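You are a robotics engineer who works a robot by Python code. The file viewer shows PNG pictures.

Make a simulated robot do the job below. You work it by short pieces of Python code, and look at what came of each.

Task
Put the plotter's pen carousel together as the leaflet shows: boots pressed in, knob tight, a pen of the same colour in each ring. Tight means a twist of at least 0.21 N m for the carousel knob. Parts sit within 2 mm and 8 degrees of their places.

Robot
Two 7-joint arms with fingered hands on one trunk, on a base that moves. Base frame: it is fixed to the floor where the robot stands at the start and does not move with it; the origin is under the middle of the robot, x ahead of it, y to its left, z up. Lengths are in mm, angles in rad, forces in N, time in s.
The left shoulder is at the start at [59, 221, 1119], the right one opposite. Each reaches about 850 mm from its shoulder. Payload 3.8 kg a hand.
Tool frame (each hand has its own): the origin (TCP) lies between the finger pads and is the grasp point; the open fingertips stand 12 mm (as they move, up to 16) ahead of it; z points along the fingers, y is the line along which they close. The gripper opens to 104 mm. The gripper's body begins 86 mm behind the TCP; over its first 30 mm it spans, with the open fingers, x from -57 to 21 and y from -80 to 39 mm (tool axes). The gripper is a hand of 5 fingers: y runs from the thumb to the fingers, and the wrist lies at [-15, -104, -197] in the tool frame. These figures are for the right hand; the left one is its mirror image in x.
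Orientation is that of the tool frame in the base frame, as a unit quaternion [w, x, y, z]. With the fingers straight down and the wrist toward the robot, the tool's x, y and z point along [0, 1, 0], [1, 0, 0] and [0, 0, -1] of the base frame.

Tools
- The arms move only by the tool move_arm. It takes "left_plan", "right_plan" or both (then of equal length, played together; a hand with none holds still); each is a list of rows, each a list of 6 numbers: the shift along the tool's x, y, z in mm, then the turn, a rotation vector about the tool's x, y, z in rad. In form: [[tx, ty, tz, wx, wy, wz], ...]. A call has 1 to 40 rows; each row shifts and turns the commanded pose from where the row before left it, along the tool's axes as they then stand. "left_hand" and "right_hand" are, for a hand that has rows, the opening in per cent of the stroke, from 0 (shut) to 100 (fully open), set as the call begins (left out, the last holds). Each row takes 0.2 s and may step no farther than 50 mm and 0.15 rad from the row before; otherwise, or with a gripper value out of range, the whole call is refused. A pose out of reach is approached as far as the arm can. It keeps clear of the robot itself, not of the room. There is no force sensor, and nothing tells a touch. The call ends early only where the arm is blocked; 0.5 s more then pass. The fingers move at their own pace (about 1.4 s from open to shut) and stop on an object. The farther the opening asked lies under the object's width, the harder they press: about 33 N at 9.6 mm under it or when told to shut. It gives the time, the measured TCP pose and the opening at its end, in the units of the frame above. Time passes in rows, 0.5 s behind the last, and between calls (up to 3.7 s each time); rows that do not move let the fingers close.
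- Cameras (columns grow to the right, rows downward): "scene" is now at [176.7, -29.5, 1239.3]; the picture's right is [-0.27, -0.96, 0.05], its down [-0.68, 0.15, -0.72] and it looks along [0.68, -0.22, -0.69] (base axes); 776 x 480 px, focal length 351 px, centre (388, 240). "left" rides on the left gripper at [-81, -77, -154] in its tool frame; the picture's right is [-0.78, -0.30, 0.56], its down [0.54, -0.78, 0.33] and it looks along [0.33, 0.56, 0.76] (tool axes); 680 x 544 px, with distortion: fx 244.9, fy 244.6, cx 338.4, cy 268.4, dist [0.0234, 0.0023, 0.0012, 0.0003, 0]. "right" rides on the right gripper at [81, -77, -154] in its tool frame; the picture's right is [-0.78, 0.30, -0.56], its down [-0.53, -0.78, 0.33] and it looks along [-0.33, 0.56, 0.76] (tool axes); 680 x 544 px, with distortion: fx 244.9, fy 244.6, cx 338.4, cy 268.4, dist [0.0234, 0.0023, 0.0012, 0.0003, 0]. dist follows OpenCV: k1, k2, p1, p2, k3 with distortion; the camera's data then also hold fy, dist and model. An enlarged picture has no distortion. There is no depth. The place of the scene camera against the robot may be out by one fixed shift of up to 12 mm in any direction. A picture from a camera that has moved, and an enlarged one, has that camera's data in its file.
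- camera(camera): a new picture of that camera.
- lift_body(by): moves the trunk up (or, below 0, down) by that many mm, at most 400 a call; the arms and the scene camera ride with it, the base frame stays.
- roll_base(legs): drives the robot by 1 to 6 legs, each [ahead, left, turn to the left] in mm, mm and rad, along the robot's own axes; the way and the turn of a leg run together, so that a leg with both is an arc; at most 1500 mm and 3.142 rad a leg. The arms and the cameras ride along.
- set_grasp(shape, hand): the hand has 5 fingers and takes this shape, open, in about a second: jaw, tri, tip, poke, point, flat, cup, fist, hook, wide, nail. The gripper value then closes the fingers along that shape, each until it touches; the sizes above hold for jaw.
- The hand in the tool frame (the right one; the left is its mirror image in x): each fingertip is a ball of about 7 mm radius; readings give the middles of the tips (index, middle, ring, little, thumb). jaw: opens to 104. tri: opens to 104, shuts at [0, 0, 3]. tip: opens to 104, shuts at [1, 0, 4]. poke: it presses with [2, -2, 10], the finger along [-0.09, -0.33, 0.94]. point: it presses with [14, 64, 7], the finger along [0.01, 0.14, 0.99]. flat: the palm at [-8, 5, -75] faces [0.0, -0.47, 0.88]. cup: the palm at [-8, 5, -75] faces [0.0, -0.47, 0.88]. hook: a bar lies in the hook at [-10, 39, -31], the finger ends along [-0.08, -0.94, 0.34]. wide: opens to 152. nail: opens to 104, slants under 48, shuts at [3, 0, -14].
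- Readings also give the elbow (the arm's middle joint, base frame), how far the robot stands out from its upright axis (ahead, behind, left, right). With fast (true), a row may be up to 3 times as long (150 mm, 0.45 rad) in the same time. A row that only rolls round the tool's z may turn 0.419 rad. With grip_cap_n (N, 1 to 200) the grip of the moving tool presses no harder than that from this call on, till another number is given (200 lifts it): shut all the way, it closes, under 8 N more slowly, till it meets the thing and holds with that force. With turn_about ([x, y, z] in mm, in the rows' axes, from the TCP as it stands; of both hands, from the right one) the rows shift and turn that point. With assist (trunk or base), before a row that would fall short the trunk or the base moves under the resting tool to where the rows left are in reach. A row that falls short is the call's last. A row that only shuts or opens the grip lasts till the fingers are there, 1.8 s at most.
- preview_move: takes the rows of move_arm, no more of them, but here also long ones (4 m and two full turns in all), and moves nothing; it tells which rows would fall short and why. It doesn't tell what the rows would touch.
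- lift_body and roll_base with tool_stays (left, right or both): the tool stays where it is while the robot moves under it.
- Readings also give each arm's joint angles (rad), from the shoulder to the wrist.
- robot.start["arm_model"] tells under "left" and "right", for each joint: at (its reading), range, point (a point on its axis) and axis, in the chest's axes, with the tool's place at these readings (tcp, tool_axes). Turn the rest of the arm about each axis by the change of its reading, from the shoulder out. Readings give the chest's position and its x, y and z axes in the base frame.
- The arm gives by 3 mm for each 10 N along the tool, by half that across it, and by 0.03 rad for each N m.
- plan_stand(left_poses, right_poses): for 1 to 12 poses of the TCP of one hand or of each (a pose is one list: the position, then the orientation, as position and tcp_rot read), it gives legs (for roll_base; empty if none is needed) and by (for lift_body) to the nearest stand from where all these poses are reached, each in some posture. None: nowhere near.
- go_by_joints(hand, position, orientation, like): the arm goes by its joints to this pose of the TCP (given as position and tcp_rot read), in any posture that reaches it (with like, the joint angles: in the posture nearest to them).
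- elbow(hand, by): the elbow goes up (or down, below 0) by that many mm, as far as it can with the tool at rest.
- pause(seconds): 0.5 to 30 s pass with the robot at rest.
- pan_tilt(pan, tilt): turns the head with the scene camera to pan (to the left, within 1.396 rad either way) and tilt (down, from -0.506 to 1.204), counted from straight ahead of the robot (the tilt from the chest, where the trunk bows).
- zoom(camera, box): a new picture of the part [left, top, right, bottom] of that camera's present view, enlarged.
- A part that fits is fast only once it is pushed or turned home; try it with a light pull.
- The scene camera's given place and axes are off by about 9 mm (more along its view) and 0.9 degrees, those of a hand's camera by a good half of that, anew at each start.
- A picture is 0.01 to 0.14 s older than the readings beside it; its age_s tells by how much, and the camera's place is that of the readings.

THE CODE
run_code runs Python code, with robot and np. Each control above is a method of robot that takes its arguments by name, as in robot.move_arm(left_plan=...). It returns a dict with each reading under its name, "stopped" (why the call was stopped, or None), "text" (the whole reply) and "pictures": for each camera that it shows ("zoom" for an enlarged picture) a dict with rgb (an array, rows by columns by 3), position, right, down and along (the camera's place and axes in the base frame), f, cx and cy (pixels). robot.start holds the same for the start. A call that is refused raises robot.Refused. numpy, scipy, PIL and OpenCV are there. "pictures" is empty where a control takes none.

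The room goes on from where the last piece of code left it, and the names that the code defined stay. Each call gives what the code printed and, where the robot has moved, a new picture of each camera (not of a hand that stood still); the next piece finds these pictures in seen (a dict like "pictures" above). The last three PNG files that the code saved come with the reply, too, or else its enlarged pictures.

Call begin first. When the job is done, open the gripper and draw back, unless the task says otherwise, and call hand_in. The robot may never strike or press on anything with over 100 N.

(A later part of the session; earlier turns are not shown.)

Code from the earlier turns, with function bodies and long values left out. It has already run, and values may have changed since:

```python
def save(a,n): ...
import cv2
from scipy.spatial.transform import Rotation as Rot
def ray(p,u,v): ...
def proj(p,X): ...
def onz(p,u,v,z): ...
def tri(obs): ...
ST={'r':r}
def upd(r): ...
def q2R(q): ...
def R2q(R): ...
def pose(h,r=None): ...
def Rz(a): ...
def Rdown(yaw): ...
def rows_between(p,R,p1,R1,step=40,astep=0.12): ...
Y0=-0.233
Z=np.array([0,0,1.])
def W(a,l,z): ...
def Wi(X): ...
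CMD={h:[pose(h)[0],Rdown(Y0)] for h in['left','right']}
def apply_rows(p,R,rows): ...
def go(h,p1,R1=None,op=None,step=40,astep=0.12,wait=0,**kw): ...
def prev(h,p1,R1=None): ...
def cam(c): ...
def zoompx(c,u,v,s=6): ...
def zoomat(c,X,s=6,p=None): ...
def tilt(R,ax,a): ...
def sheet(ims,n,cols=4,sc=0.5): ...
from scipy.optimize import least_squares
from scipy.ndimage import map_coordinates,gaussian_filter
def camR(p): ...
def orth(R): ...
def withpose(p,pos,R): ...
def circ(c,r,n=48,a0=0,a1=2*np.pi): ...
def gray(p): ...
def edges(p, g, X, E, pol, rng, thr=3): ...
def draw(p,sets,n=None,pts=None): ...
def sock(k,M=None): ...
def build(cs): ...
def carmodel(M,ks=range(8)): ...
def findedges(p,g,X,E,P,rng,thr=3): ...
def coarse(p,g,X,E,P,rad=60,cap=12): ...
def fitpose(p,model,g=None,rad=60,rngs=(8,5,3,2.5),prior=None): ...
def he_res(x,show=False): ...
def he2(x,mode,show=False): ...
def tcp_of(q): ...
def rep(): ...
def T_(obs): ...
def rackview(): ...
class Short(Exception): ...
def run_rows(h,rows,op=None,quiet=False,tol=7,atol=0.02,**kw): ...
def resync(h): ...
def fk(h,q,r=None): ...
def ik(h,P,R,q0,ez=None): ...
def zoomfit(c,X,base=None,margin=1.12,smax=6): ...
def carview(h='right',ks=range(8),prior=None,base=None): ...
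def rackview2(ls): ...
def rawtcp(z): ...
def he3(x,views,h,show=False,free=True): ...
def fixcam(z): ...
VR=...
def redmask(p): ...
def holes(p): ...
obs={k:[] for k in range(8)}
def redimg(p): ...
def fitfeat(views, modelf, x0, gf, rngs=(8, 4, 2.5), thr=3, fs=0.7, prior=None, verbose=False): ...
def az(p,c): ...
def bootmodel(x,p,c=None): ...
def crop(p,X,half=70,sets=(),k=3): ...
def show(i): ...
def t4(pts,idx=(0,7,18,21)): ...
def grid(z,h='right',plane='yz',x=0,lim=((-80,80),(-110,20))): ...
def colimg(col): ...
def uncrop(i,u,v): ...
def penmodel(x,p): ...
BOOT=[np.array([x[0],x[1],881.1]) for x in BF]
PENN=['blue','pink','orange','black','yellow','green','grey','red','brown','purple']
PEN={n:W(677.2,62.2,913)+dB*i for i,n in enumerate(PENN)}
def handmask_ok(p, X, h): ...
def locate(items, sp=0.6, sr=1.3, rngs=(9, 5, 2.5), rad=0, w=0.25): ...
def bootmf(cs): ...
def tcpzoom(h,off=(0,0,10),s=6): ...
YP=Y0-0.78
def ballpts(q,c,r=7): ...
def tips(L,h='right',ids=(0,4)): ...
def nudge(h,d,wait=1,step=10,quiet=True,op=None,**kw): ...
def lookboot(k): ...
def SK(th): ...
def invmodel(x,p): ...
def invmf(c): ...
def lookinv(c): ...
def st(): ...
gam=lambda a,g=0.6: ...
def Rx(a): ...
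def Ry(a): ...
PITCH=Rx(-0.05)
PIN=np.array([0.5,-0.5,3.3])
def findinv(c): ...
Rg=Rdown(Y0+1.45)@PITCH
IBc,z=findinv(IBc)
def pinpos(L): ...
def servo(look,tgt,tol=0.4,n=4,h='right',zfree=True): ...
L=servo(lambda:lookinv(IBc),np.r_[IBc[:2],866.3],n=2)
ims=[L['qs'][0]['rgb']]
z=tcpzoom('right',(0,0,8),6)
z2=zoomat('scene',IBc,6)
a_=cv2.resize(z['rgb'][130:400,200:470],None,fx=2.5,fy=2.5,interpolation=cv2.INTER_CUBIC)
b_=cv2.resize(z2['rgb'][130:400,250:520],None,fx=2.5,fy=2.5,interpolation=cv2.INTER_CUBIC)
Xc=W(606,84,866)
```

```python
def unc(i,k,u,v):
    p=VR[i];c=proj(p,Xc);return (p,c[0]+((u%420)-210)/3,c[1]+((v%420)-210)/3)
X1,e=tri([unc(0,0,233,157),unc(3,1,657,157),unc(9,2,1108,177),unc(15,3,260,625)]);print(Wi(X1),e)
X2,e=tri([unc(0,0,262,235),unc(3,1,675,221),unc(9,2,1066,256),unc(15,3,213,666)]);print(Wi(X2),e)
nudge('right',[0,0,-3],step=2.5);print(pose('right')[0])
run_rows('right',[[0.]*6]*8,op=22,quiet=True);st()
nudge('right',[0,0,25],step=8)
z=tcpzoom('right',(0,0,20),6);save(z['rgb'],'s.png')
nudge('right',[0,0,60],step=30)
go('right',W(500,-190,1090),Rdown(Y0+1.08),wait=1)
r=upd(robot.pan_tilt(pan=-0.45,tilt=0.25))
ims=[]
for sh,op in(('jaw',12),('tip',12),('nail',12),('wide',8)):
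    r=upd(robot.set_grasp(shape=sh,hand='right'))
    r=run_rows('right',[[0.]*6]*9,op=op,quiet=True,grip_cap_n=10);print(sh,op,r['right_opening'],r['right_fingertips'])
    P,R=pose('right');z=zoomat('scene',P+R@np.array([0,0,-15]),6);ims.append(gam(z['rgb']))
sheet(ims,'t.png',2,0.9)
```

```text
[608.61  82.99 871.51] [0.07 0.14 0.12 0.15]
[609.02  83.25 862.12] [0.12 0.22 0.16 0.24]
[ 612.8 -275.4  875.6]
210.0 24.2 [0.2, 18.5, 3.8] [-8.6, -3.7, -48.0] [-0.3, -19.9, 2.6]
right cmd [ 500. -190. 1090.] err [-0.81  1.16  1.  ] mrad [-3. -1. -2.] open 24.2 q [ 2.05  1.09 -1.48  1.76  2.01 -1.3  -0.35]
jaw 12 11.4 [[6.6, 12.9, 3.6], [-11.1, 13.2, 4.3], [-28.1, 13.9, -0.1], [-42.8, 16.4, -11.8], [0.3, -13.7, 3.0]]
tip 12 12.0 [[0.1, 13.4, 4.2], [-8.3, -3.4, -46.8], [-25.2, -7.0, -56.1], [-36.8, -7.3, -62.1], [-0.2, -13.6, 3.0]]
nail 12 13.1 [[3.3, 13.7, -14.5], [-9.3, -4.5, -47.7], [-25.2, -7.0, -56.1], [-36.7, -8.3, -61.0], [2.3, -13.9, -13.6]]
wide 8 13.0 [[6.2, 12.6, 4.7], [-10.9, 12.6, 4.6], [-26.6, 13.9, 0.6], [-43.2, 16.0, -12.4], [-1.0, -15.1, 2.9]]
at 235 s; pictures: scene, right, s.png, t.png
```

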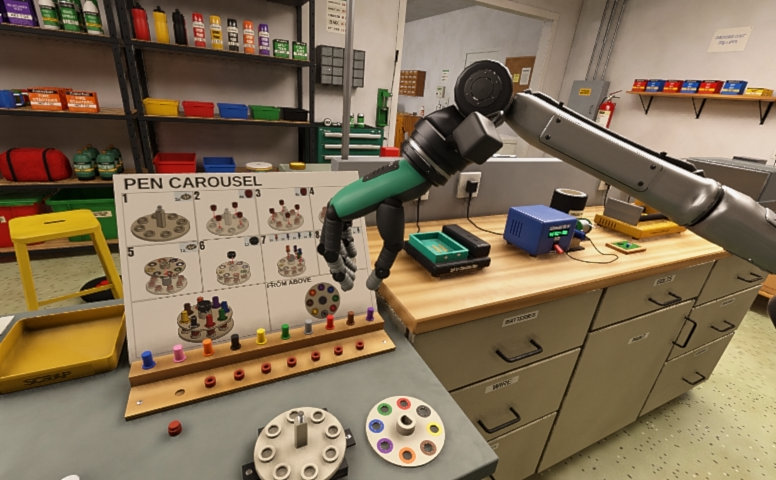

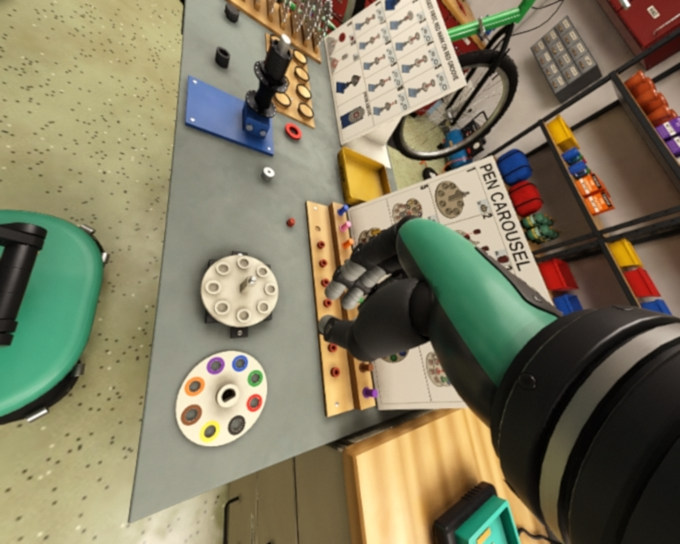

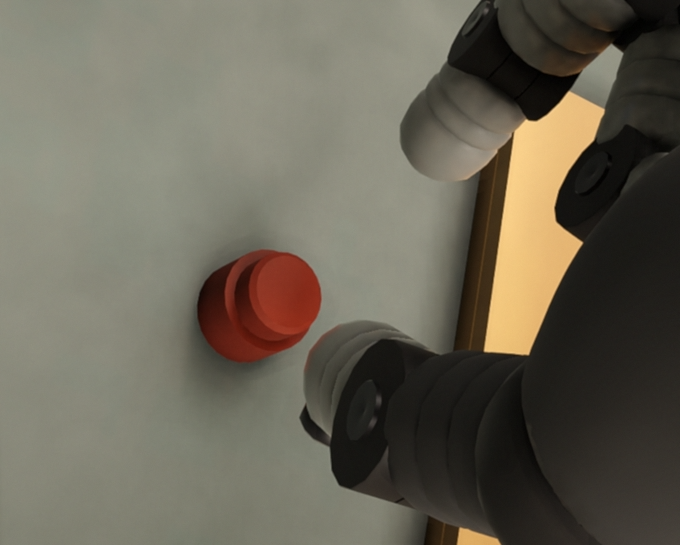

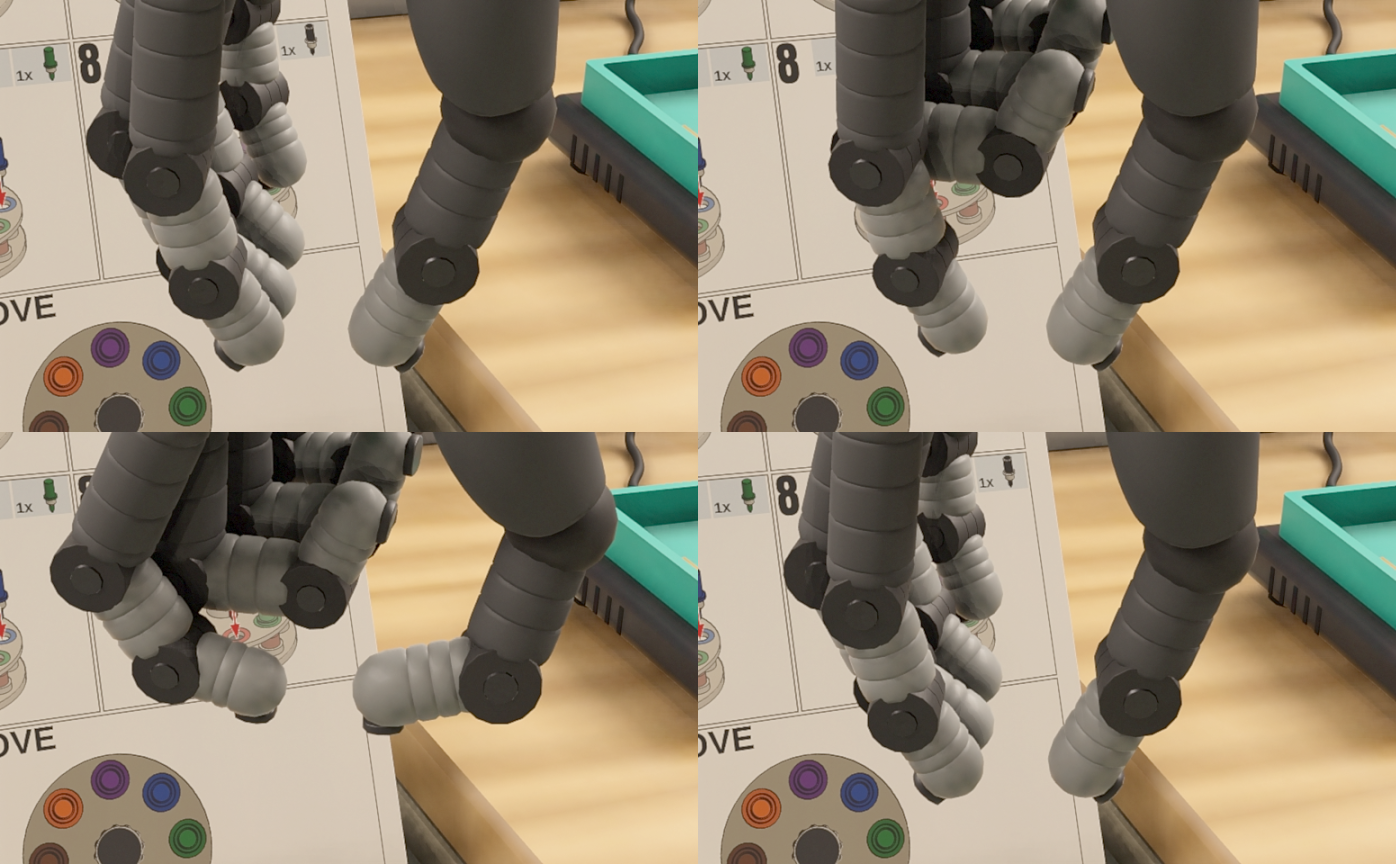

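```python
ZT=862.0
PCOL=dict(blue=[40,70,170],pink=[240,130,180],orange=[235,100,20],yellow=[235,200,20],green=[30,130,50],red=[215,35,30],brown=[110,60,35],purple=[95,35,130],grey=[130,130,130],black=[40,38,38])
PR,FR=5.8,8.25
def penlines(c,p,z0,z1,r,n=8):
    a0=az(p,c);Xs=[];Es=[]
    for sg in(1,-1):
        e=np.array([np.cos(a0+sg*np.pi/2),np.sin(a0+sg*np.pi/2),0])
        for z in np.linspace(z0,z1,n): Xs.append([c[0]+r*e[0],c[1]+r*e[1],z]);Es.append(e)
    return np.array(Xs),np.array(Es),np.ones(2*n,int)
def cat(ms): return tuple(np.concatenate([m[i] for m in ms]) for i in range(3))
def penm(c,p):
    a0=az(p,c)
    return build([([c[0],c[1],c[2]-0.6],PR-0.15,1,20,a0-1.5,a0+1.5),([c[0],c[1],c[2]-21.6],FR-0.05,1,24,a0+np.pi-1.5,a0+np.pi+1.5)])
def pengf(n):
    if n=='black': return lambda p: gray(p)
    return colimg(PCOL[n])
def visible(p,X,m=25):
    u=proj(p,X);return m<u[0]<p['rgb'].shape[1]-m and m<u[1]<p['rgb'].shape[0]-m
PEN0=dict(PEN)
for n in PENN:
    c=PEN0[n];vs=[]
    for p in VR:
        if not(visible(p,c,40) and visible(p,c-22*Z,40)): continue
        u=proj(p,c-8*Z).astype(int);col=p['rgb'][u[1]-3:u[1]+4,u[0]-3:u[0]+4].reshape(-1,3).mean(0);t=np.array(PCOL[n],float)
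        if np.degrees(np.arccos(col@t/np.linalg.norm(col)/np.linalg.norm(t)))<14: vs.append(p)
    x,md,k,O=fitfeat(vs,lambda x,p:penm(x,p),c,pengf(n),rngs=(8,4,2.5));PEN[n]=x;print(n,len(vs),Wi(x),x-c,round(md,2),k)
```

```text
blue 5 [677.11  61.75 912.72] [-0.19 -0.42 -0.28] 0.59 162
pink 6 [677.49  22.88 914.08] [-0.49 -0.25  1.08] 0.52 226
orange 6 [678.81 -15.81 913.41] [ 0.17 -0.11  0.41] 0.75 187
black 5 [678.97 -54.82 913.12] [-0.38 -0.02  0.12] 0.92 148
yellow 7 [679.63 -93.54 913.74] [-0.37  0.24  0.74] 0.61 216
green 6 [ 680.74 -132.85  912.91] [-0.06 -0.18 -0.09] 0.31 229
grey 9 [ 681.22 -171.76  913.12] [-0.26 -0.07  0.12] 0.71 264
red 3 [ 681.52 -210.5   912.91] [-0.61  0.25 -0.09] 0.47 110
brown 3 [ 682.79 -249.8   913.28] [-0.14 -0.2   0.28] 0.6 115
Traceback (most recent call last):
  File "code45", line 26, in <module>
    x,md,k,O=fitfeat(vs,lambda x,p:penm(x,p),c,pengf(n),rngs=(8,4,2.5));PEN[n]=x;print(n,len(vs),Wi(x),x-c,round(md,2),k)
             ~~~~~~~^^^^^^^^^^^^^^^^^^^^^^^^^^^^^^^^^^^^^^^^^^^^^^^^^^^
  File "code26", line 16, in fitfeat
    s=least_squares(res,x,loss='cauchy',f_scale=fs,x_scale=1.0,diff_step=1e-6);x=s.x
  File "code26", line 15, in res
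    return np.concatenate(e)
           ~~~~~~~~~~~~~~^^^
ValueError: need at least one array to concatenate
at 235 s; pictures: none, as the robot has not moved
```

```python
PEN={n:PEN0[n]+np.array([-0.25,-0.05,0.1]) for n in PENN}
INRACK=set(PENN);BIN=set(range(1,8))
def colok(p,X,col,tol=14):
    u=proj(p,X)
    if not(4<u[0]<p['rgb'].shape[1]-4 and 4<u[1]<p['rgb'].shape[0]-4): return False
    u=u.astype(int);c=p['rgb'][u[1]-2:u[1]+3,u[0]-2:u[0]+3].reshape(-1,3).mean(0)+1;t=np.array(col,float)
    return np.degrees(np.arccos(min(1,c@t/np.linalg.norm(c)/np.linalg.norm(t))))<tol
def rackitems(z,skip=()):
    q=fixcam(z);it=[]
    for n in INRACK:
        if n in('black','grey') or n in skip: continue
        c=PEN[n]
        if visible(q,c,12) and visible(q,c-22*Z,12) and colok(q,c-2*Z,PCOL[n]) and colok(q,c-17*Z,PCOL[n]):
            it.append((z,(lambda c:lambda p:penm(c,p))(c),pengf(n)))
    return it
def lookrack(k):
    z=tcpzoom('right',(0,0,8),6);zw=tcpzoom('right',(20,0,8),2.6)
    it=[(z,bootmf([BOOT[k]]),redimg)]+rackitems(zw)
    L=locate(it,rad=20,rngs=(7,4,2.5));L['nit']=len(it);return L
r=upd(robot.set_grasp(shape='tip',hand='right'))
r=upd(robot.pan_tilt(pan=-0.2,tilt=0.65))
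k=1
go('right',np.r_[BOOT[k][:2],980],Rdown(YP),op=19,wait=1)
go('right',np.r_[BOOT[k][:2],898],step=20,wait=2);st()
PIN=np.array([0.5,-0.3,3.3])
L=servo(lambda:lookrack(k),np.r_[BOOT[k][:2],890],n=3)
L=servo(lambda:lookrack(k),np.r_[BOOT[k][:2],880.5],n=3);print(L['nit'],L['dx'])
sheet([draw(L['qs'][0],[L['O'][0][0]]+tips(L)),draw(L['qs'][1],[o[0] for o in L['O'][1:]])],'s.png',2,1)
```

```text
right cmd [629.7 -16.8 980. ] err [ 0.64 -0.53 -0.7 ] mrad [ 0. -0. -1.] open 17.0 q [ 2.01  0.07 -1.8   1.11  1.27 -1.64  1.78]
right cmd [629.7 -16.8 898. ] err [ 0.6  -1.66 -0.1 ] mrad [-1. -4.  2.] open 17.0 q [ 1.89  0.07 -1.89  1.13  1.21 -1.53  1.87]
242.6 17.0 [0.0, 15.8, 4.0] [-8.8, -2.9, -47.2] [-0.1, -18.4, 2.4]
   e [-0.54  1.6  -4.86] 0.43 110 137
   e [ 0.61 -0.26  0.45] 0.4 113 137
   e [ 0.23 -0.05  0.13] 0.44 112 138
   e [ 0.23 -0.05 -9.37] 0.43 114 138
   e [ 0.52 -0.32  0.08] 0.46 104 136
   e [-0.57  0.03 -0.69] 0.46 116 132
3 [ 0.54 -0.39  0.03 -0.62 -0.16  0.15]
at 246 s; pictures: scene, right, s.png
```

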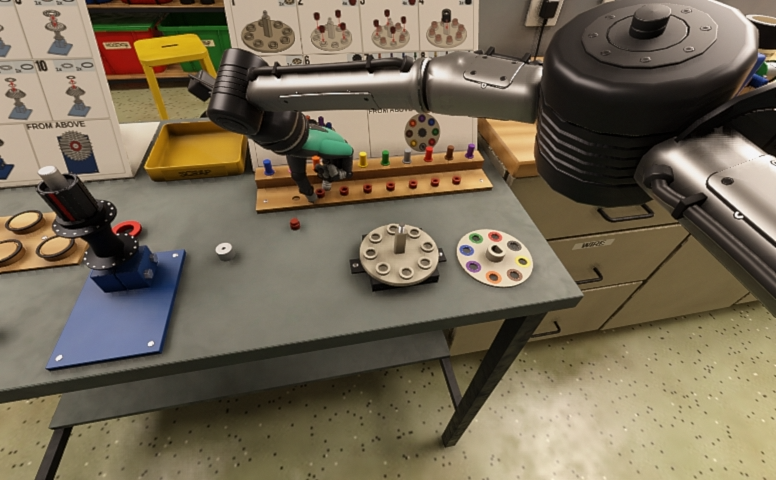

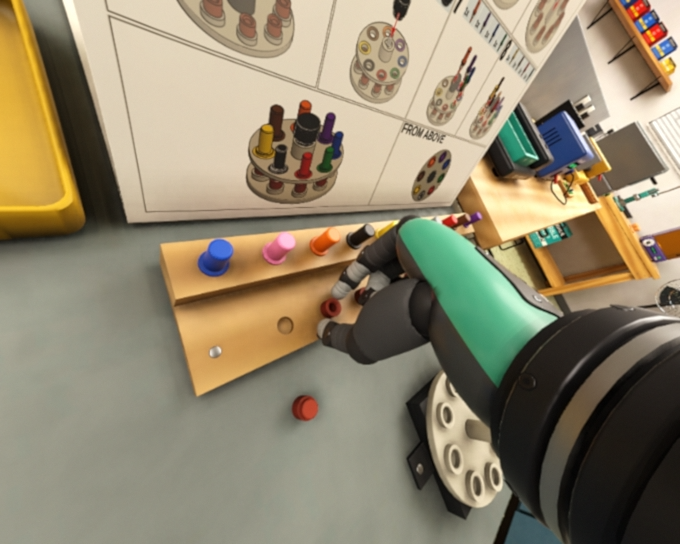

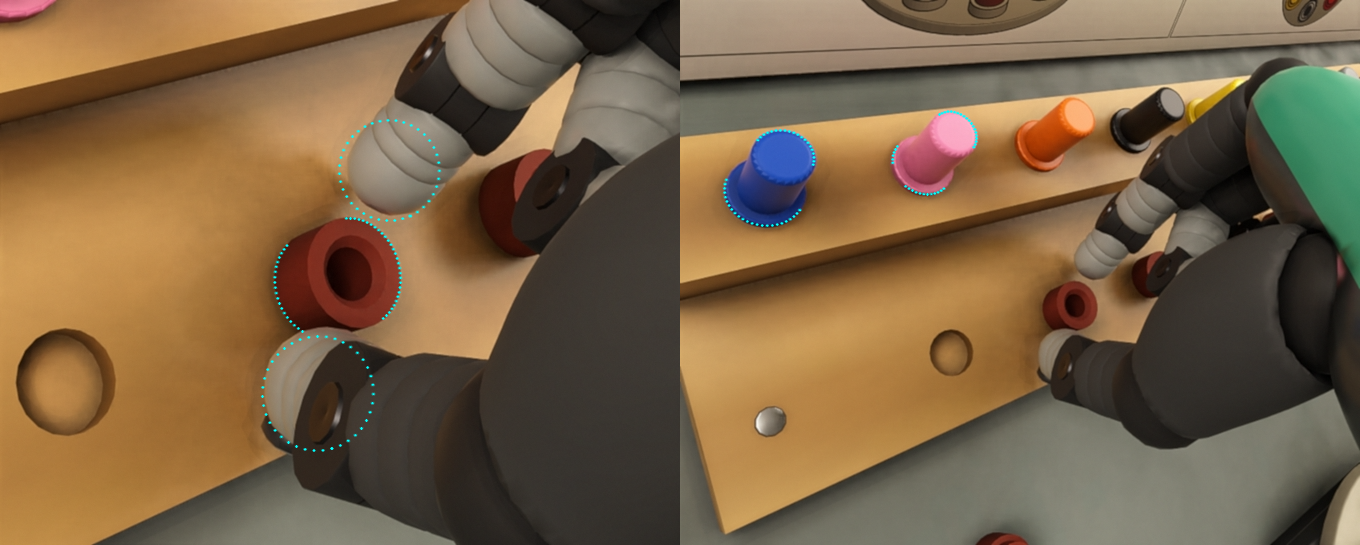

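```python
for i in range(4):
    nudge('right',[0,0,-1],wait=2);L=lookrack(k);print('cmd',CMD['right'][0][2].round(1),'pin',pinpos(L)-BOOT[k],'meas',pose('right')[0][2],L['dx']);st()
    if L['P'][2]-CMD['right'][0][2]>1.3: break
ims=[L['qs'][0]['rgb']]
r=run_rows('right',[[0.]*6],op=0,grip_cap_n=3);st()
run_rows('right',[[0.]*6]*4,quiet=True);st()
ims.append(tcpzoom('right',(0,0,8),6)['rgb'])
nudge('right',[0,0,4],step=2);st();ims.append(tcpzoom('right',(0,0,8),6)['rgb'])
for i in range(2):
    upd(robot.pause(seconds=5));st();ims.append(tcpzoom('right',(0,0,8),6)['rgb'])
z2=zoomat('scene',BOOT[k],6)
sheet([gam(i[130:400,210:480]) for i in ims]+[gam(z2['rgb'][105:375,250:520])],'s.png',3,1.6)
```

```text
cmd 882.6 pin [ 0.11  0.8  -2.75] meas 882.3 [-0.26 -0.63 -0.18 -0.74  0.43 -0.09]
246.6 17.0 [0.0, 15.8, 4.0] [-8.8, -2.9, -47.2] [-0.1, -18.4, 2.4]
cmd 881.6 pin [-0.01  0.14 -2.89] meas 881.7 [-0.23 -0.44 -0.37 -0.54  0.39  0.01]
247.3 17.0 [0.0, 15.8, 4.0] [-8.8, -2.9, -47.2] [-0.1, -18.4, 2.4]
cmd 880.6 pin [-0.42  0.   -3.15] meas 881.4 [-0.25 -0.47 -0.33 -0.56  0.41 -0.06]
248.4 22.7 [-0.7, 16.8, 3.4] [-8.8, -2.9, -47.2] [-0.1, -18.4, 2.4]
cmd 879.6 pin [-0.09 -0.53 -3.05] meas 882.2 [ 0.24 -0.43 -0.66 -0.47 -0.05  0.47]
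249.2 18.9 [0.2, 16.7, 4.4] [-8.9, -4.1, -47.2] [-0.1, -18.4, 2.4]
right cmd [629.71 -15.77 879.61] err [ 0.15 -2.18  2.79] mrad [-2. -9. -0.] open 4.4 q [ 1.86  0.06 -1.9   1.13  1.19 -1.52  1.89]
249.9 4.4 [0.3, 12.6, 5.8] [-8.9, -4.1, -47.2] [-0.4, -13.9, 3.3]
250.8 5.6 [-0.7, 13.0, 5.1] [-9.6, -2.9, -51.5] [0.2, -13.4, 3.3]
251.5 5.7 [1.9, 11.6, 5.6] [-9.6, -2.9, -51.5] [0.2, -13.4, 3.3]
256.5 5.8 [1.9, 11.6, 5.6] [-10.0, -2.4, -52.5] [0.2, -13.4, 3.3]
261.5 5.5 [-0.4, 11.2, 5.3] [-10.0, -2.4, -52.5] [-0.2, -13.7, 3.0]
at 262 s; pictures: scene, right, s.png
```

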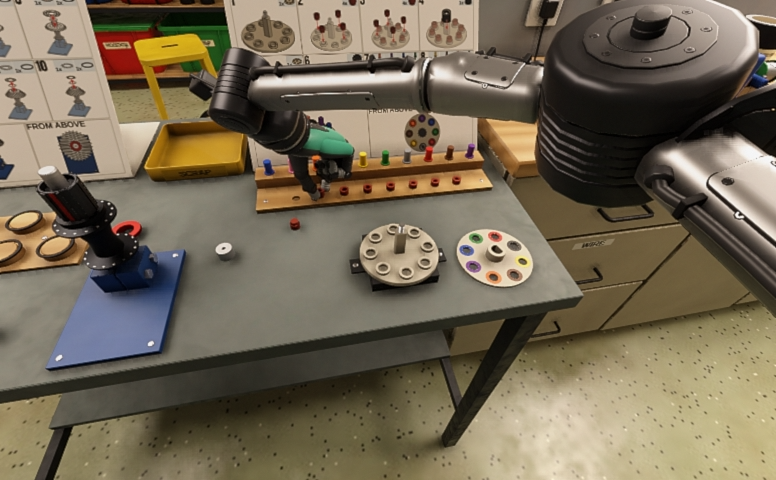

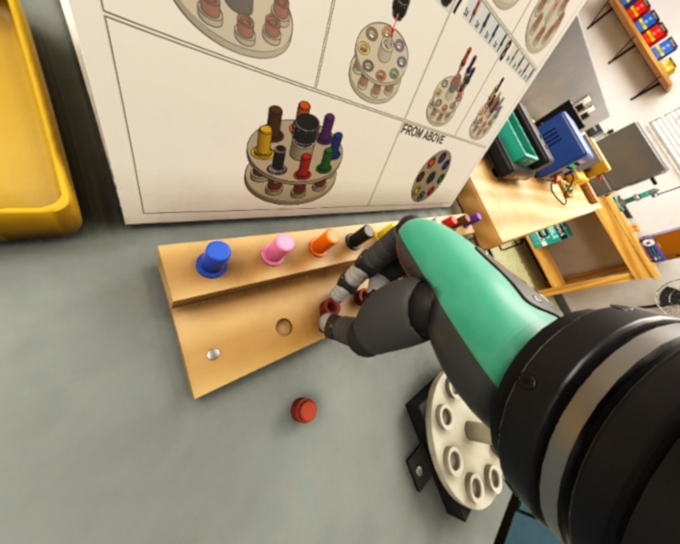

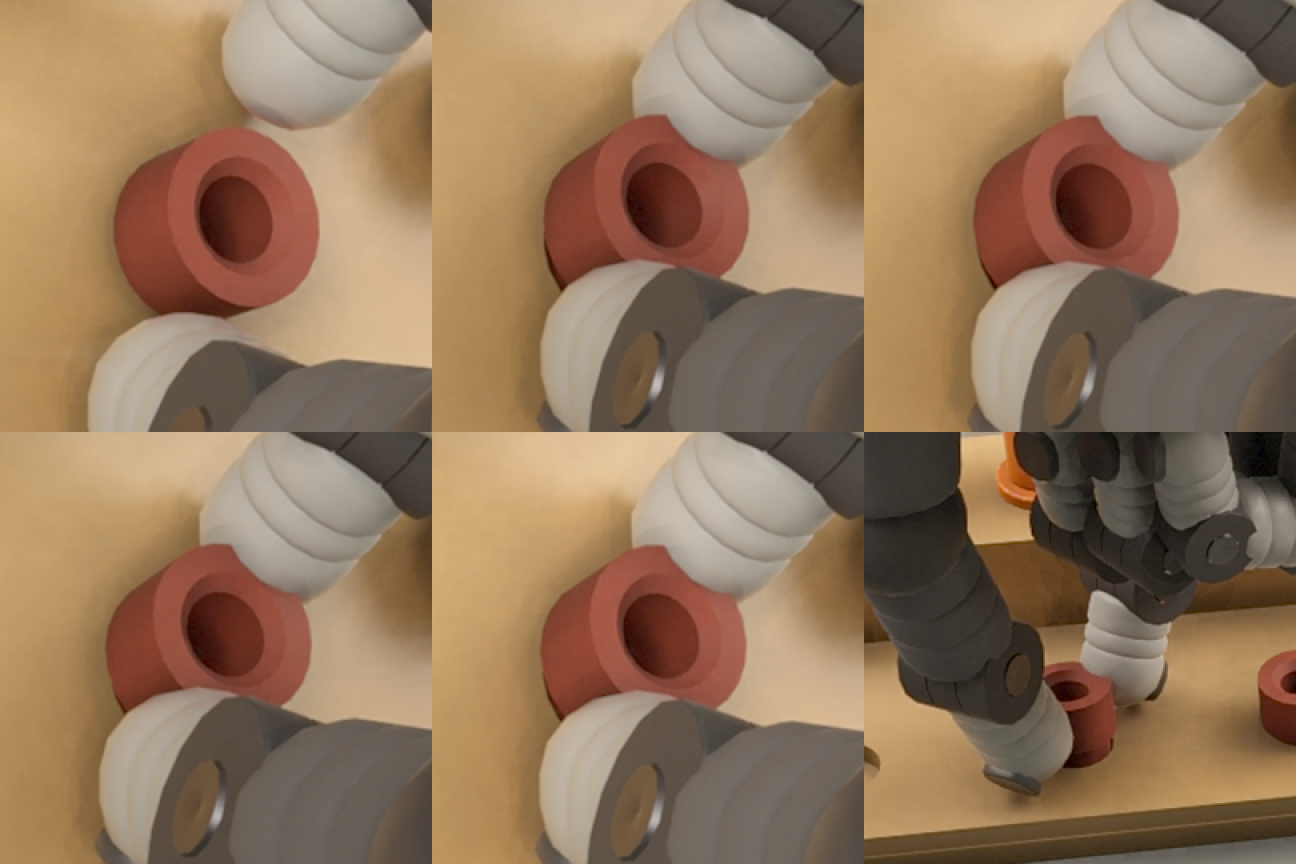

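```python
ims=[]
nudge('right',[0,0,7],step=2);st();ims.append(tcpzoom('right',(0,0,8),6)['rgb'])
for i in range(3):
    upd(robot.pause(seconds=5));st();ims.append(tcpzoom('right',(0,0,8),6)['rgb'])
nudge('right',[0,0,4],step=4);nudge('right',[0,0,-4],step=4);st();zh=tcpzoom('right',(0,0,8),6);ims.append(zh['rgb'])
z2=zoomat('scene',BOOT[k]+8*Z,6)
sheet([gam(i[130:400,210:480]) for i in ims]+[gam(z2['rgb'][105:375,250:520])],'s.png',3,1.6)
```

```text
262.6 5.5 [-0.4, 11.2, 5.3] [-10.0, -2.4, -52.5] [-0.2, -13.7, 3.0]
267.6 6.3 [-0.4, 11.2, 5.3] [-10.0, -2.4, -52.5] [0.1, -11.7, 2.8]
272.6 6.4 [-0.4, 11.2, 5.3] [-10.0, -2.4, -52.5] [0.4, -12.4, 2.8]
277.6 7.2 [-0.4, 11.2, 5.3] [-10.0, -2.4, -52.5] [-0.1, -11.7, 2.3]
278.7 7.2 [1.2, 12.0, 5.4] [-10.0, -2.4, -52.5] [-0.1, -11.7, 2.3]
at 279 s; pictures: scene, right, s.png
```

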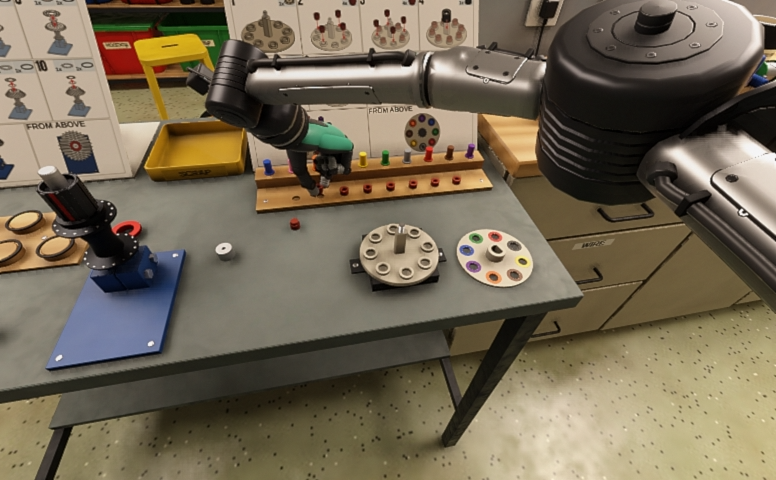

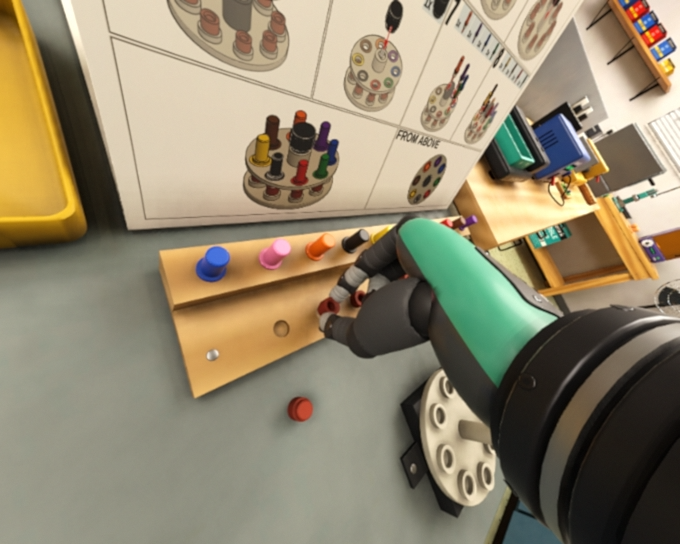

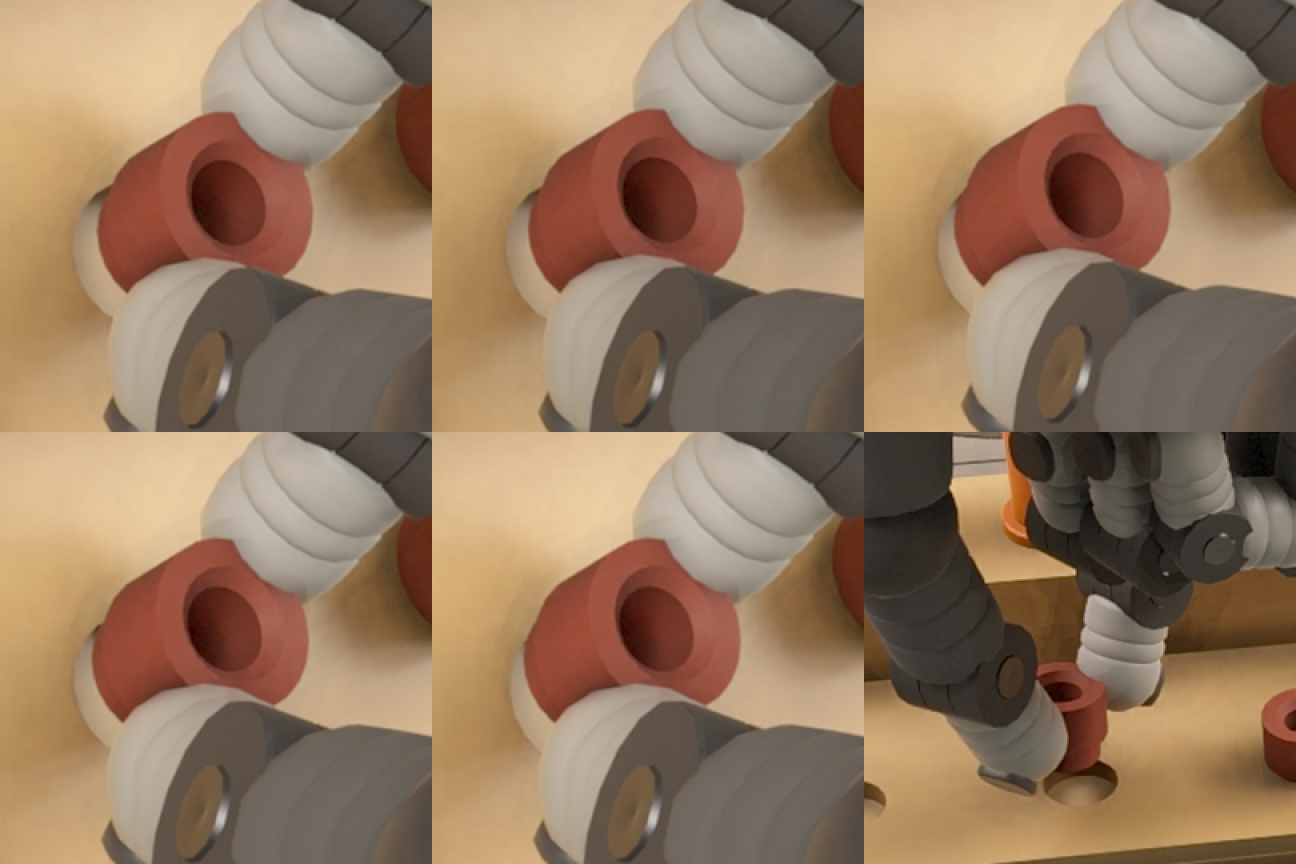

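```python
def edges(p,g,X,E,pol,rng,thr=3):
    u=np.atleast_2d(proj(p,X))
    if E.shape[1]==6: tn=E[:,3:];E=E[:,:3]
    else: tn=np.cross(Z,E)
    ut=proj(p,X+0.05*tn)-u; n=np.stack([ut[:,1],-ut[:,0]],1); n/=np.linalg.norm(n,axis=1)[:,None]
    ue=proj(p,X+0.05*E)-u; n*=np.sign((n*ue).sum(1))[:,None]
    s=np.arange(-rng-1,rng+1.01,0.25)
    P=u[:,None,:]+s[None,:,None]*n[:,None,:]
    I=map_coordinates(g,[P[...,1]-0.5,P[...,0]-0.5],order=1,mode='nearest')
    G=(I[:,8:]-I[:,:-8])/2; ss=s[4:-4]
    G=np.abs(G) if pol==0 else G*pol
    k=G.argmax(1); m=G.max(1)
    w=np.clip(G-0.6*m[:,None],0,None)*(np.abs(np.arange(len(ss))[None,:]-k[:,None])<=4)
    off=(w*ss).sum(1)/np.maximum(w.sum(1),1e-9)
    f=u+off[:,None]*n
    ok=(m>thr)&(k>0)&(k<len(ss)-1)&(f[:,0]>3)&(f[:,1]>3)&(f[:,0]<g.shape[1]-3)&(f[:,1]<g.shape[0]-3)
    return f,n,ok
def frame(c,up,p):
    d=c-p['position'];f=d-up*(d@up);f/=np.linalg.norm(f);return f,np.cross(up,f)
def arc(c,up,p,dep,r,pol,n,a0=-np.pi,a1=np.pi):
    f,s=frame(c,up,p);t=a0+(np.arange(n)+.5)/n*(a1-a0)
    e=np.cos(t)[:,None]*f+np.sin(t)[:,None]*s
    return c-up*dep+r*e,np.hstack([e,np.cross(up,e)]),np.full(n,pol)
def sides(c,up,p,d0,d1,r,pol,n):
    f,s=frame(c,up,p);d=np.linspace(d0,d1,n)
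    X=np.vstack([c-up*d[:,None]+r*s,c-up*d[:,None]-r*s]);E=np.vstack([np.tile(np.r_[s,up],(n,1)),np.tile(np.r_[-s,up],(n,1))])
    return X,E,np.full(2*n,pol)
def logr(p):
    if '_lr' not in p: p['_lr']=100*np.log(gaussian_filter(p['rgb'][...,0].astype(float),1.0)+8)
    return p['_lr']
BP=dict(r=7.25,rc=4.7,rh=3.2,dh=1.5,h=9.,hs=13.7,rs=5.9)
def boot_parts(c,up,p,B=None):
    B=B or BP
    return [(cat([arc(c,up,p,0,B['r'],1,30,-1.55,1.55),sides(c,up,p,0.5,B['h']-.5,B['r'],1,8)]),redimg,3),
            (cat([arc(c,up,p,0,B['r'],-1,24,np.pi-1.3,np.pi+1.3),arc(c,up,p,0,B['rc'],1,20,np.pi-1.5,np.pi+1.5),arc(c,up,p,0,B['rc'],0,14,-1.2,1.2),arc(c,up,p,B['dh'],B['rh'],1,24,-1.8,1.8)]),logr,0.8)]
# sizes from resting boots
vs=[(L['qs'][0],BOOT[1])]+[(o[0],BOOT[2]) for o in obs[2][:8] if visible(o[0],BOOT[2],60)]
x=np.array([7.25,4.7,3.2,1.5])
for rng in(5,3,2.5):
    O=[]
    for p,c in vs:
        B=dict(BP,r=x[0],rc=x[1],rh=x[2],dh=x[3])
        O.append([findedges(p,gf(p),*m,rng,thr) for m,gf,thr in boot_parts(c,Z,p,B)])
    def res(y):
        B=dict(BP,r=y[0],rc=y[1],rh=y[2],dh=y[3]);e=[]
        for i,((p,c),o) in enumerate(zip(vs,O)):
            for (m,gf,thr),(f,n,ok) in zip(boot_parts(c,Z,p,B),o): e.append(((proj(p,m[0])+y[4+2*i:6+2*i]-f)*n).sum(1)[ok])
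        return np.concatenate(e)
    s=least_squares(res,np.r_[x[:4],np.zeros(2*len(vs))],loss='cauchy',f_scale=.6);x=s.x;print(x[:4],np.median(abs(s.fun)),len(s.fun))
BP.update(r=x[0],rc=x[1],rh=x[2],dh=x[3])
sheet([gam(crop(p,c,85,[m[0] for m,_,_ in boot_parts(c,Z,p)],2)) for p,c in vs[:4]],'s.png',4,1)
```

```text
[7.42 4.91 3.5  1.26] 0.24265212283704285 722
[7.42 4.93 3.5  1.25] 0.22141677856557565 718
[7.42 4.93 3.5  1.25] 0.2063816561025945 711
at 279 s; pictures: s.png
```

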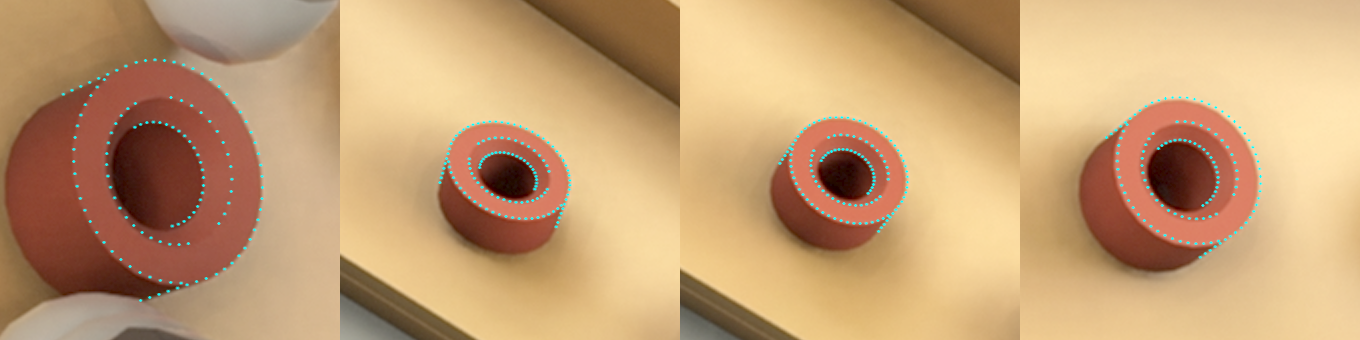

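```python
BR=7.42
def occl(p,X,sph):
    d=X-p['position'];dist=np.linalg.norm(d,axis=1);d=d/dist[:,None];ok=np.ones(len(X),bool)
    for c,r in sph:
        v=c-p['position'];t=d@v;m=np.sqrt(np.maximum(v@v-t*t,0))
        ok&=~((m<r)&(t-np.sqrt(np.maximum(r*r-m*m,0))<dist+1.0))
    return ok
def fingersph(P,R,h='right',t=None):
    t=np.array(t if t is not None else ST['r'][h+'_fingertips'],float);o=[]
    for s_ in np.linspace(0,1,5):
        o.append((t[0]+s_*np.array([0,10.5,-13]),7.3+1.5*s_));o.append((t[4]+s_*np.array([0,-11,-14]),8.0+2.5*s_))
        o.append((t[4]+np.array([0,-11,-14])+s_*np.array([0,-12,-25]),10.5))
    return [(P+R@c,r) for c,r in o]
def held_parts(c,up,p):
    a=boot_parts(c,up,p)
    return [(cat([a[0][0],arc(c,up,p,BP['hs']-0.4,BP['rs']-0.3,1,16,np.pi-0.75,np.pi+0.75)]),redimg,3),a[1]]
def upvec(R,a,b):
    v=R@np.array([a,b,-1.]);return v/np.linalg.norm(v)
def fitheld(views,P,R,parts,x0,sig,rngs=(9,5,3,2.5),sph=None,w=0.5,rad=0):
    x=np.array(x0,float);x00=x.copy();sph=fingersph(P,R) if sph is None else sph
    cu=lambda y:(P+R@y[:3],upvec(R,y[3],y[4]))
    if rad:
        p=views[0];m,gf,thr=parts(*cu(x),p)[0];ok=occl(p,m[0],sph)
        _,dx,dy=coarse(p,gf(p),m[0][ok],m[1][ok][:,:3],m[2][ok],rad)
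        d=(cu(x)[0]-p['position'])@p['along'];x[:3]+=R.T@(p['right']*dx+p['down']*dy)*d/p['f']
    for rng in rngs:
        O=[]
        for p in views:
            o=[]
            for m,gf,thr in parts(*cu(x),p):
                f,n,ok=findedges(p,gf(p),*m,rng,thr);o.append((f,n,ok&occl(p,m[0],sph)))
            O.append(o)
        def raw(y): return np.concatenate([((proj(p,m[0])-f)*n).sum(1)[ok] for p,o in zip(views,O) for (m,_,_),(f,n,ok) in zip(parts(*cu(y),p),o)])
        def res(y):
            e=raw(y);k=0.7 if rng<4 else 2.0;e=np.sign(e)*k*np.sqrt(np.log1p((e/k)**2))
            return np.r_[e*w/0.5,(y-x00)/sig]
        s=least_squares(res,x,x_scale=[1,1,1,.1,.1]);x=s.x
    e=raw(x);c,up=cu(x)
    return dict(x=x,c=c,up=up,med=np.median(abs(e)),inl=int((abs(e)<1).sum()),n=len(e),sd=np.sqrt(np.diag(np.linalg.inv(s.jac.T@s.jac))),
      pts=[[m[0][ok] for (m,_,_),(f,n,ok) in zip(parts(c,up,p),o)] for p,o in zip(views,O)])
q=fixcam(zh);P,R=tcp_of(q)
for hs in(13,13.7,14.5):
    BP['hs']=hs
    H=fitheld([q],P,R,held_parts,[0.8,0,0.7,0,0],np.array([1.5,.6,.6,.15,.1]),rad=14);print(hs,H['x'],H['sd'],H['med'],H['inl'],H['n'])
BP['hs']=13.7
H=fitheld([q],P,R,held_parts,[0.8,0,0.7,0,0],np.array([1.5,.6,.6,.15,.1]),rad=14)
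H0=fitheld([q],P,R,boot_parts,[0.8,0,0.7,0,0],np.array([1.5,.6,.6,.15,.1]),rad=14);print(H0['x'],H0['sd'])
save(gam(crop(q,H['c']-4*H['up'],100,H['pts'][0],4)),'s.png')
```

```text
13 [2.34 0.79 0.76 0.05 0.08] [0.21 0.22 0.43 0.01 0.01] 0.37313490692874907 82 92
13.7 [2.61 0.53 0.17 0.03 0.1 ] [0.17 0.18 0.34 0.01 0.01] 0.4957040005907771 92 105
14.5 [2.15 0.98 1.15 0.05 0.06] [0.16 0.18 0.33 0.01 0.01] 0.3666833119000925 88 99
[2.34 0.8  0.77 0.05 0.08] [0.21 0.22 0.43 0.01 0.01]
at 279 s; pictures: s.png
```

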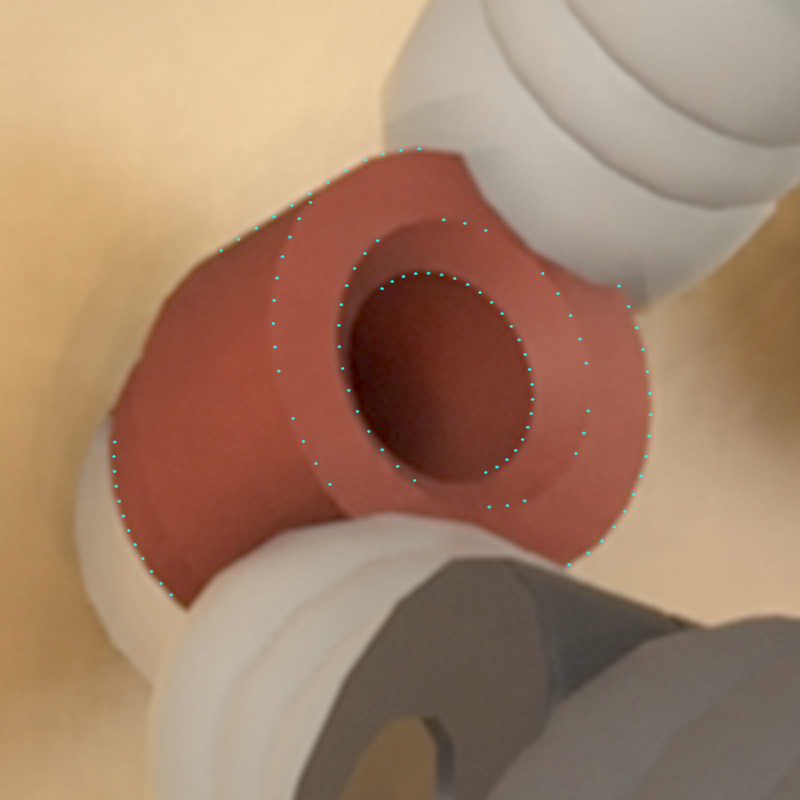

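```python
HX={'x':H0['x'].copy()}
def minrot(a,b):
    v=np.cross(a,b);s_=np.linalg.norm(v)
    return np.eye(3) if s_<1e-9 else Rot.from_rotvec(v/s_*np.arctan2(s_,a@b)).as_matrix()
def heldboot(z,L,x0=None,rad=14):
    q=withpose(z,L['qs'][0]['position'],camR(L['qs'][0]))
    x0=np.array([HX['x'][0],0.3,0.7,HX['x'][3],HX['x'][4]]) if x0 is None else x0
    H=fitheld([q],L['P'],L['R'],boot_parts,x0,np.array([1.5,.6,.6,.1,.08]),rad=rad);HX['x']=H['x'];H['q']=q
    H['tip']=H['c']-H['up']*BP['hs'];return H
def correct(h,pt,tgt,up=None,gain=1.0,wait=2,step=10):
    # move so that point pt (world, riding with the tool) goes to tgt and up turns vertical
    p,R=CMD[h];dR=np.eye(3) if up is None else Rot.from_rotvec(Rot.from_matrix(minrot(up,Z)).as_rotvec()*gain).as_matrix()
    Pm=ST['Pv'];new=tgt-dR@(pt-Pm)
    return run_rows(h,rows_between(p,R,p+(new-Pm),dR@R,step,0.06)+[[0.]*6]*wait,quiet=True)
def lookrack_held():
    z=tcpzoom('right',(0,0,8),6);zw=tcpzoom('right',(20,0,8),2.6)
    L=locate(rackitems(zw),rad=0,rngs=(7,4,2.5));ST['Pv']=L['P'];return L,heldboot(z,L)
rim=np.r_[BOOT[k][:2],872.1]
for i in range(3):
    L,H=lookrack_held();e=rim+1.0*Z-H['tip'];print('e',e,'up',H['up'],H['x'],H['med'].round(2),H['inl'])
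    if np.linalg.norm(e[:2])<0.4 and np.linalg.norm(H['up'][:2])<0.05: break
    correct('right',H['tip'],rim+1.0*Z,H['up'] if np.linalg.norm(H['up'][:2])>0.04 else None)
nudge('right',[0,0,e[2]-4.5],step=2)
L,H=lookrack_held();print('top',H['c']-BOOT[k],'up',H['up'],H['x']);i1=H['q']['rgb']
run_rows('right',[[0.]*6]*5,op=19,quiet=True);st()
go('right',np.r_[BOOT[k][:2],890],Rdown(YP),step=5,wait=1)
L=lookrack(k);print(pinpos(L)-BOOT[k],L['med'],L['inl'])
sheet([gam(i1),gam(L['qs'][0]['rgb'])],'s.png',2,1)
```

```text
e [-1.56 -1.05 -1.86] up [ 0.08 -0.05  1.  ] [2.35 0.78 0.73 0.05 0.08] 0.37 78
e [ 0.47 -0.18 -0.77] up [0. 0. 1.] [2.42 0.78 0.73 0.04 0.08] 0.36 76
e [0.46 0.69 1.03] up [-0.  0.  1.] [2.45 0.73 0.67 0.04 0.07] 0.31 79
top [0.5  0.56 3.27] up [-0.  0.  1.] [2.47 0.73 0.65 0.04 0.08]
283.9 20.0 [0.1, 16.8, 3.6] [-8.3, -2.5, -47.6] [-1.0, -17.3, 3.6]
right cmd [629.7 -16.8 890. ] err [-0.7  -0.95 -0.1 ] mrad [ 6. -0.  2.] open 20.0 q [ 1.89  0.08 -1.9   1.14  1.21 -1.52  1.88]
[-0.66 -1.03  5.18] 0.5802514238364186 102
at 285 s; pictures: scene, right, s.png
```

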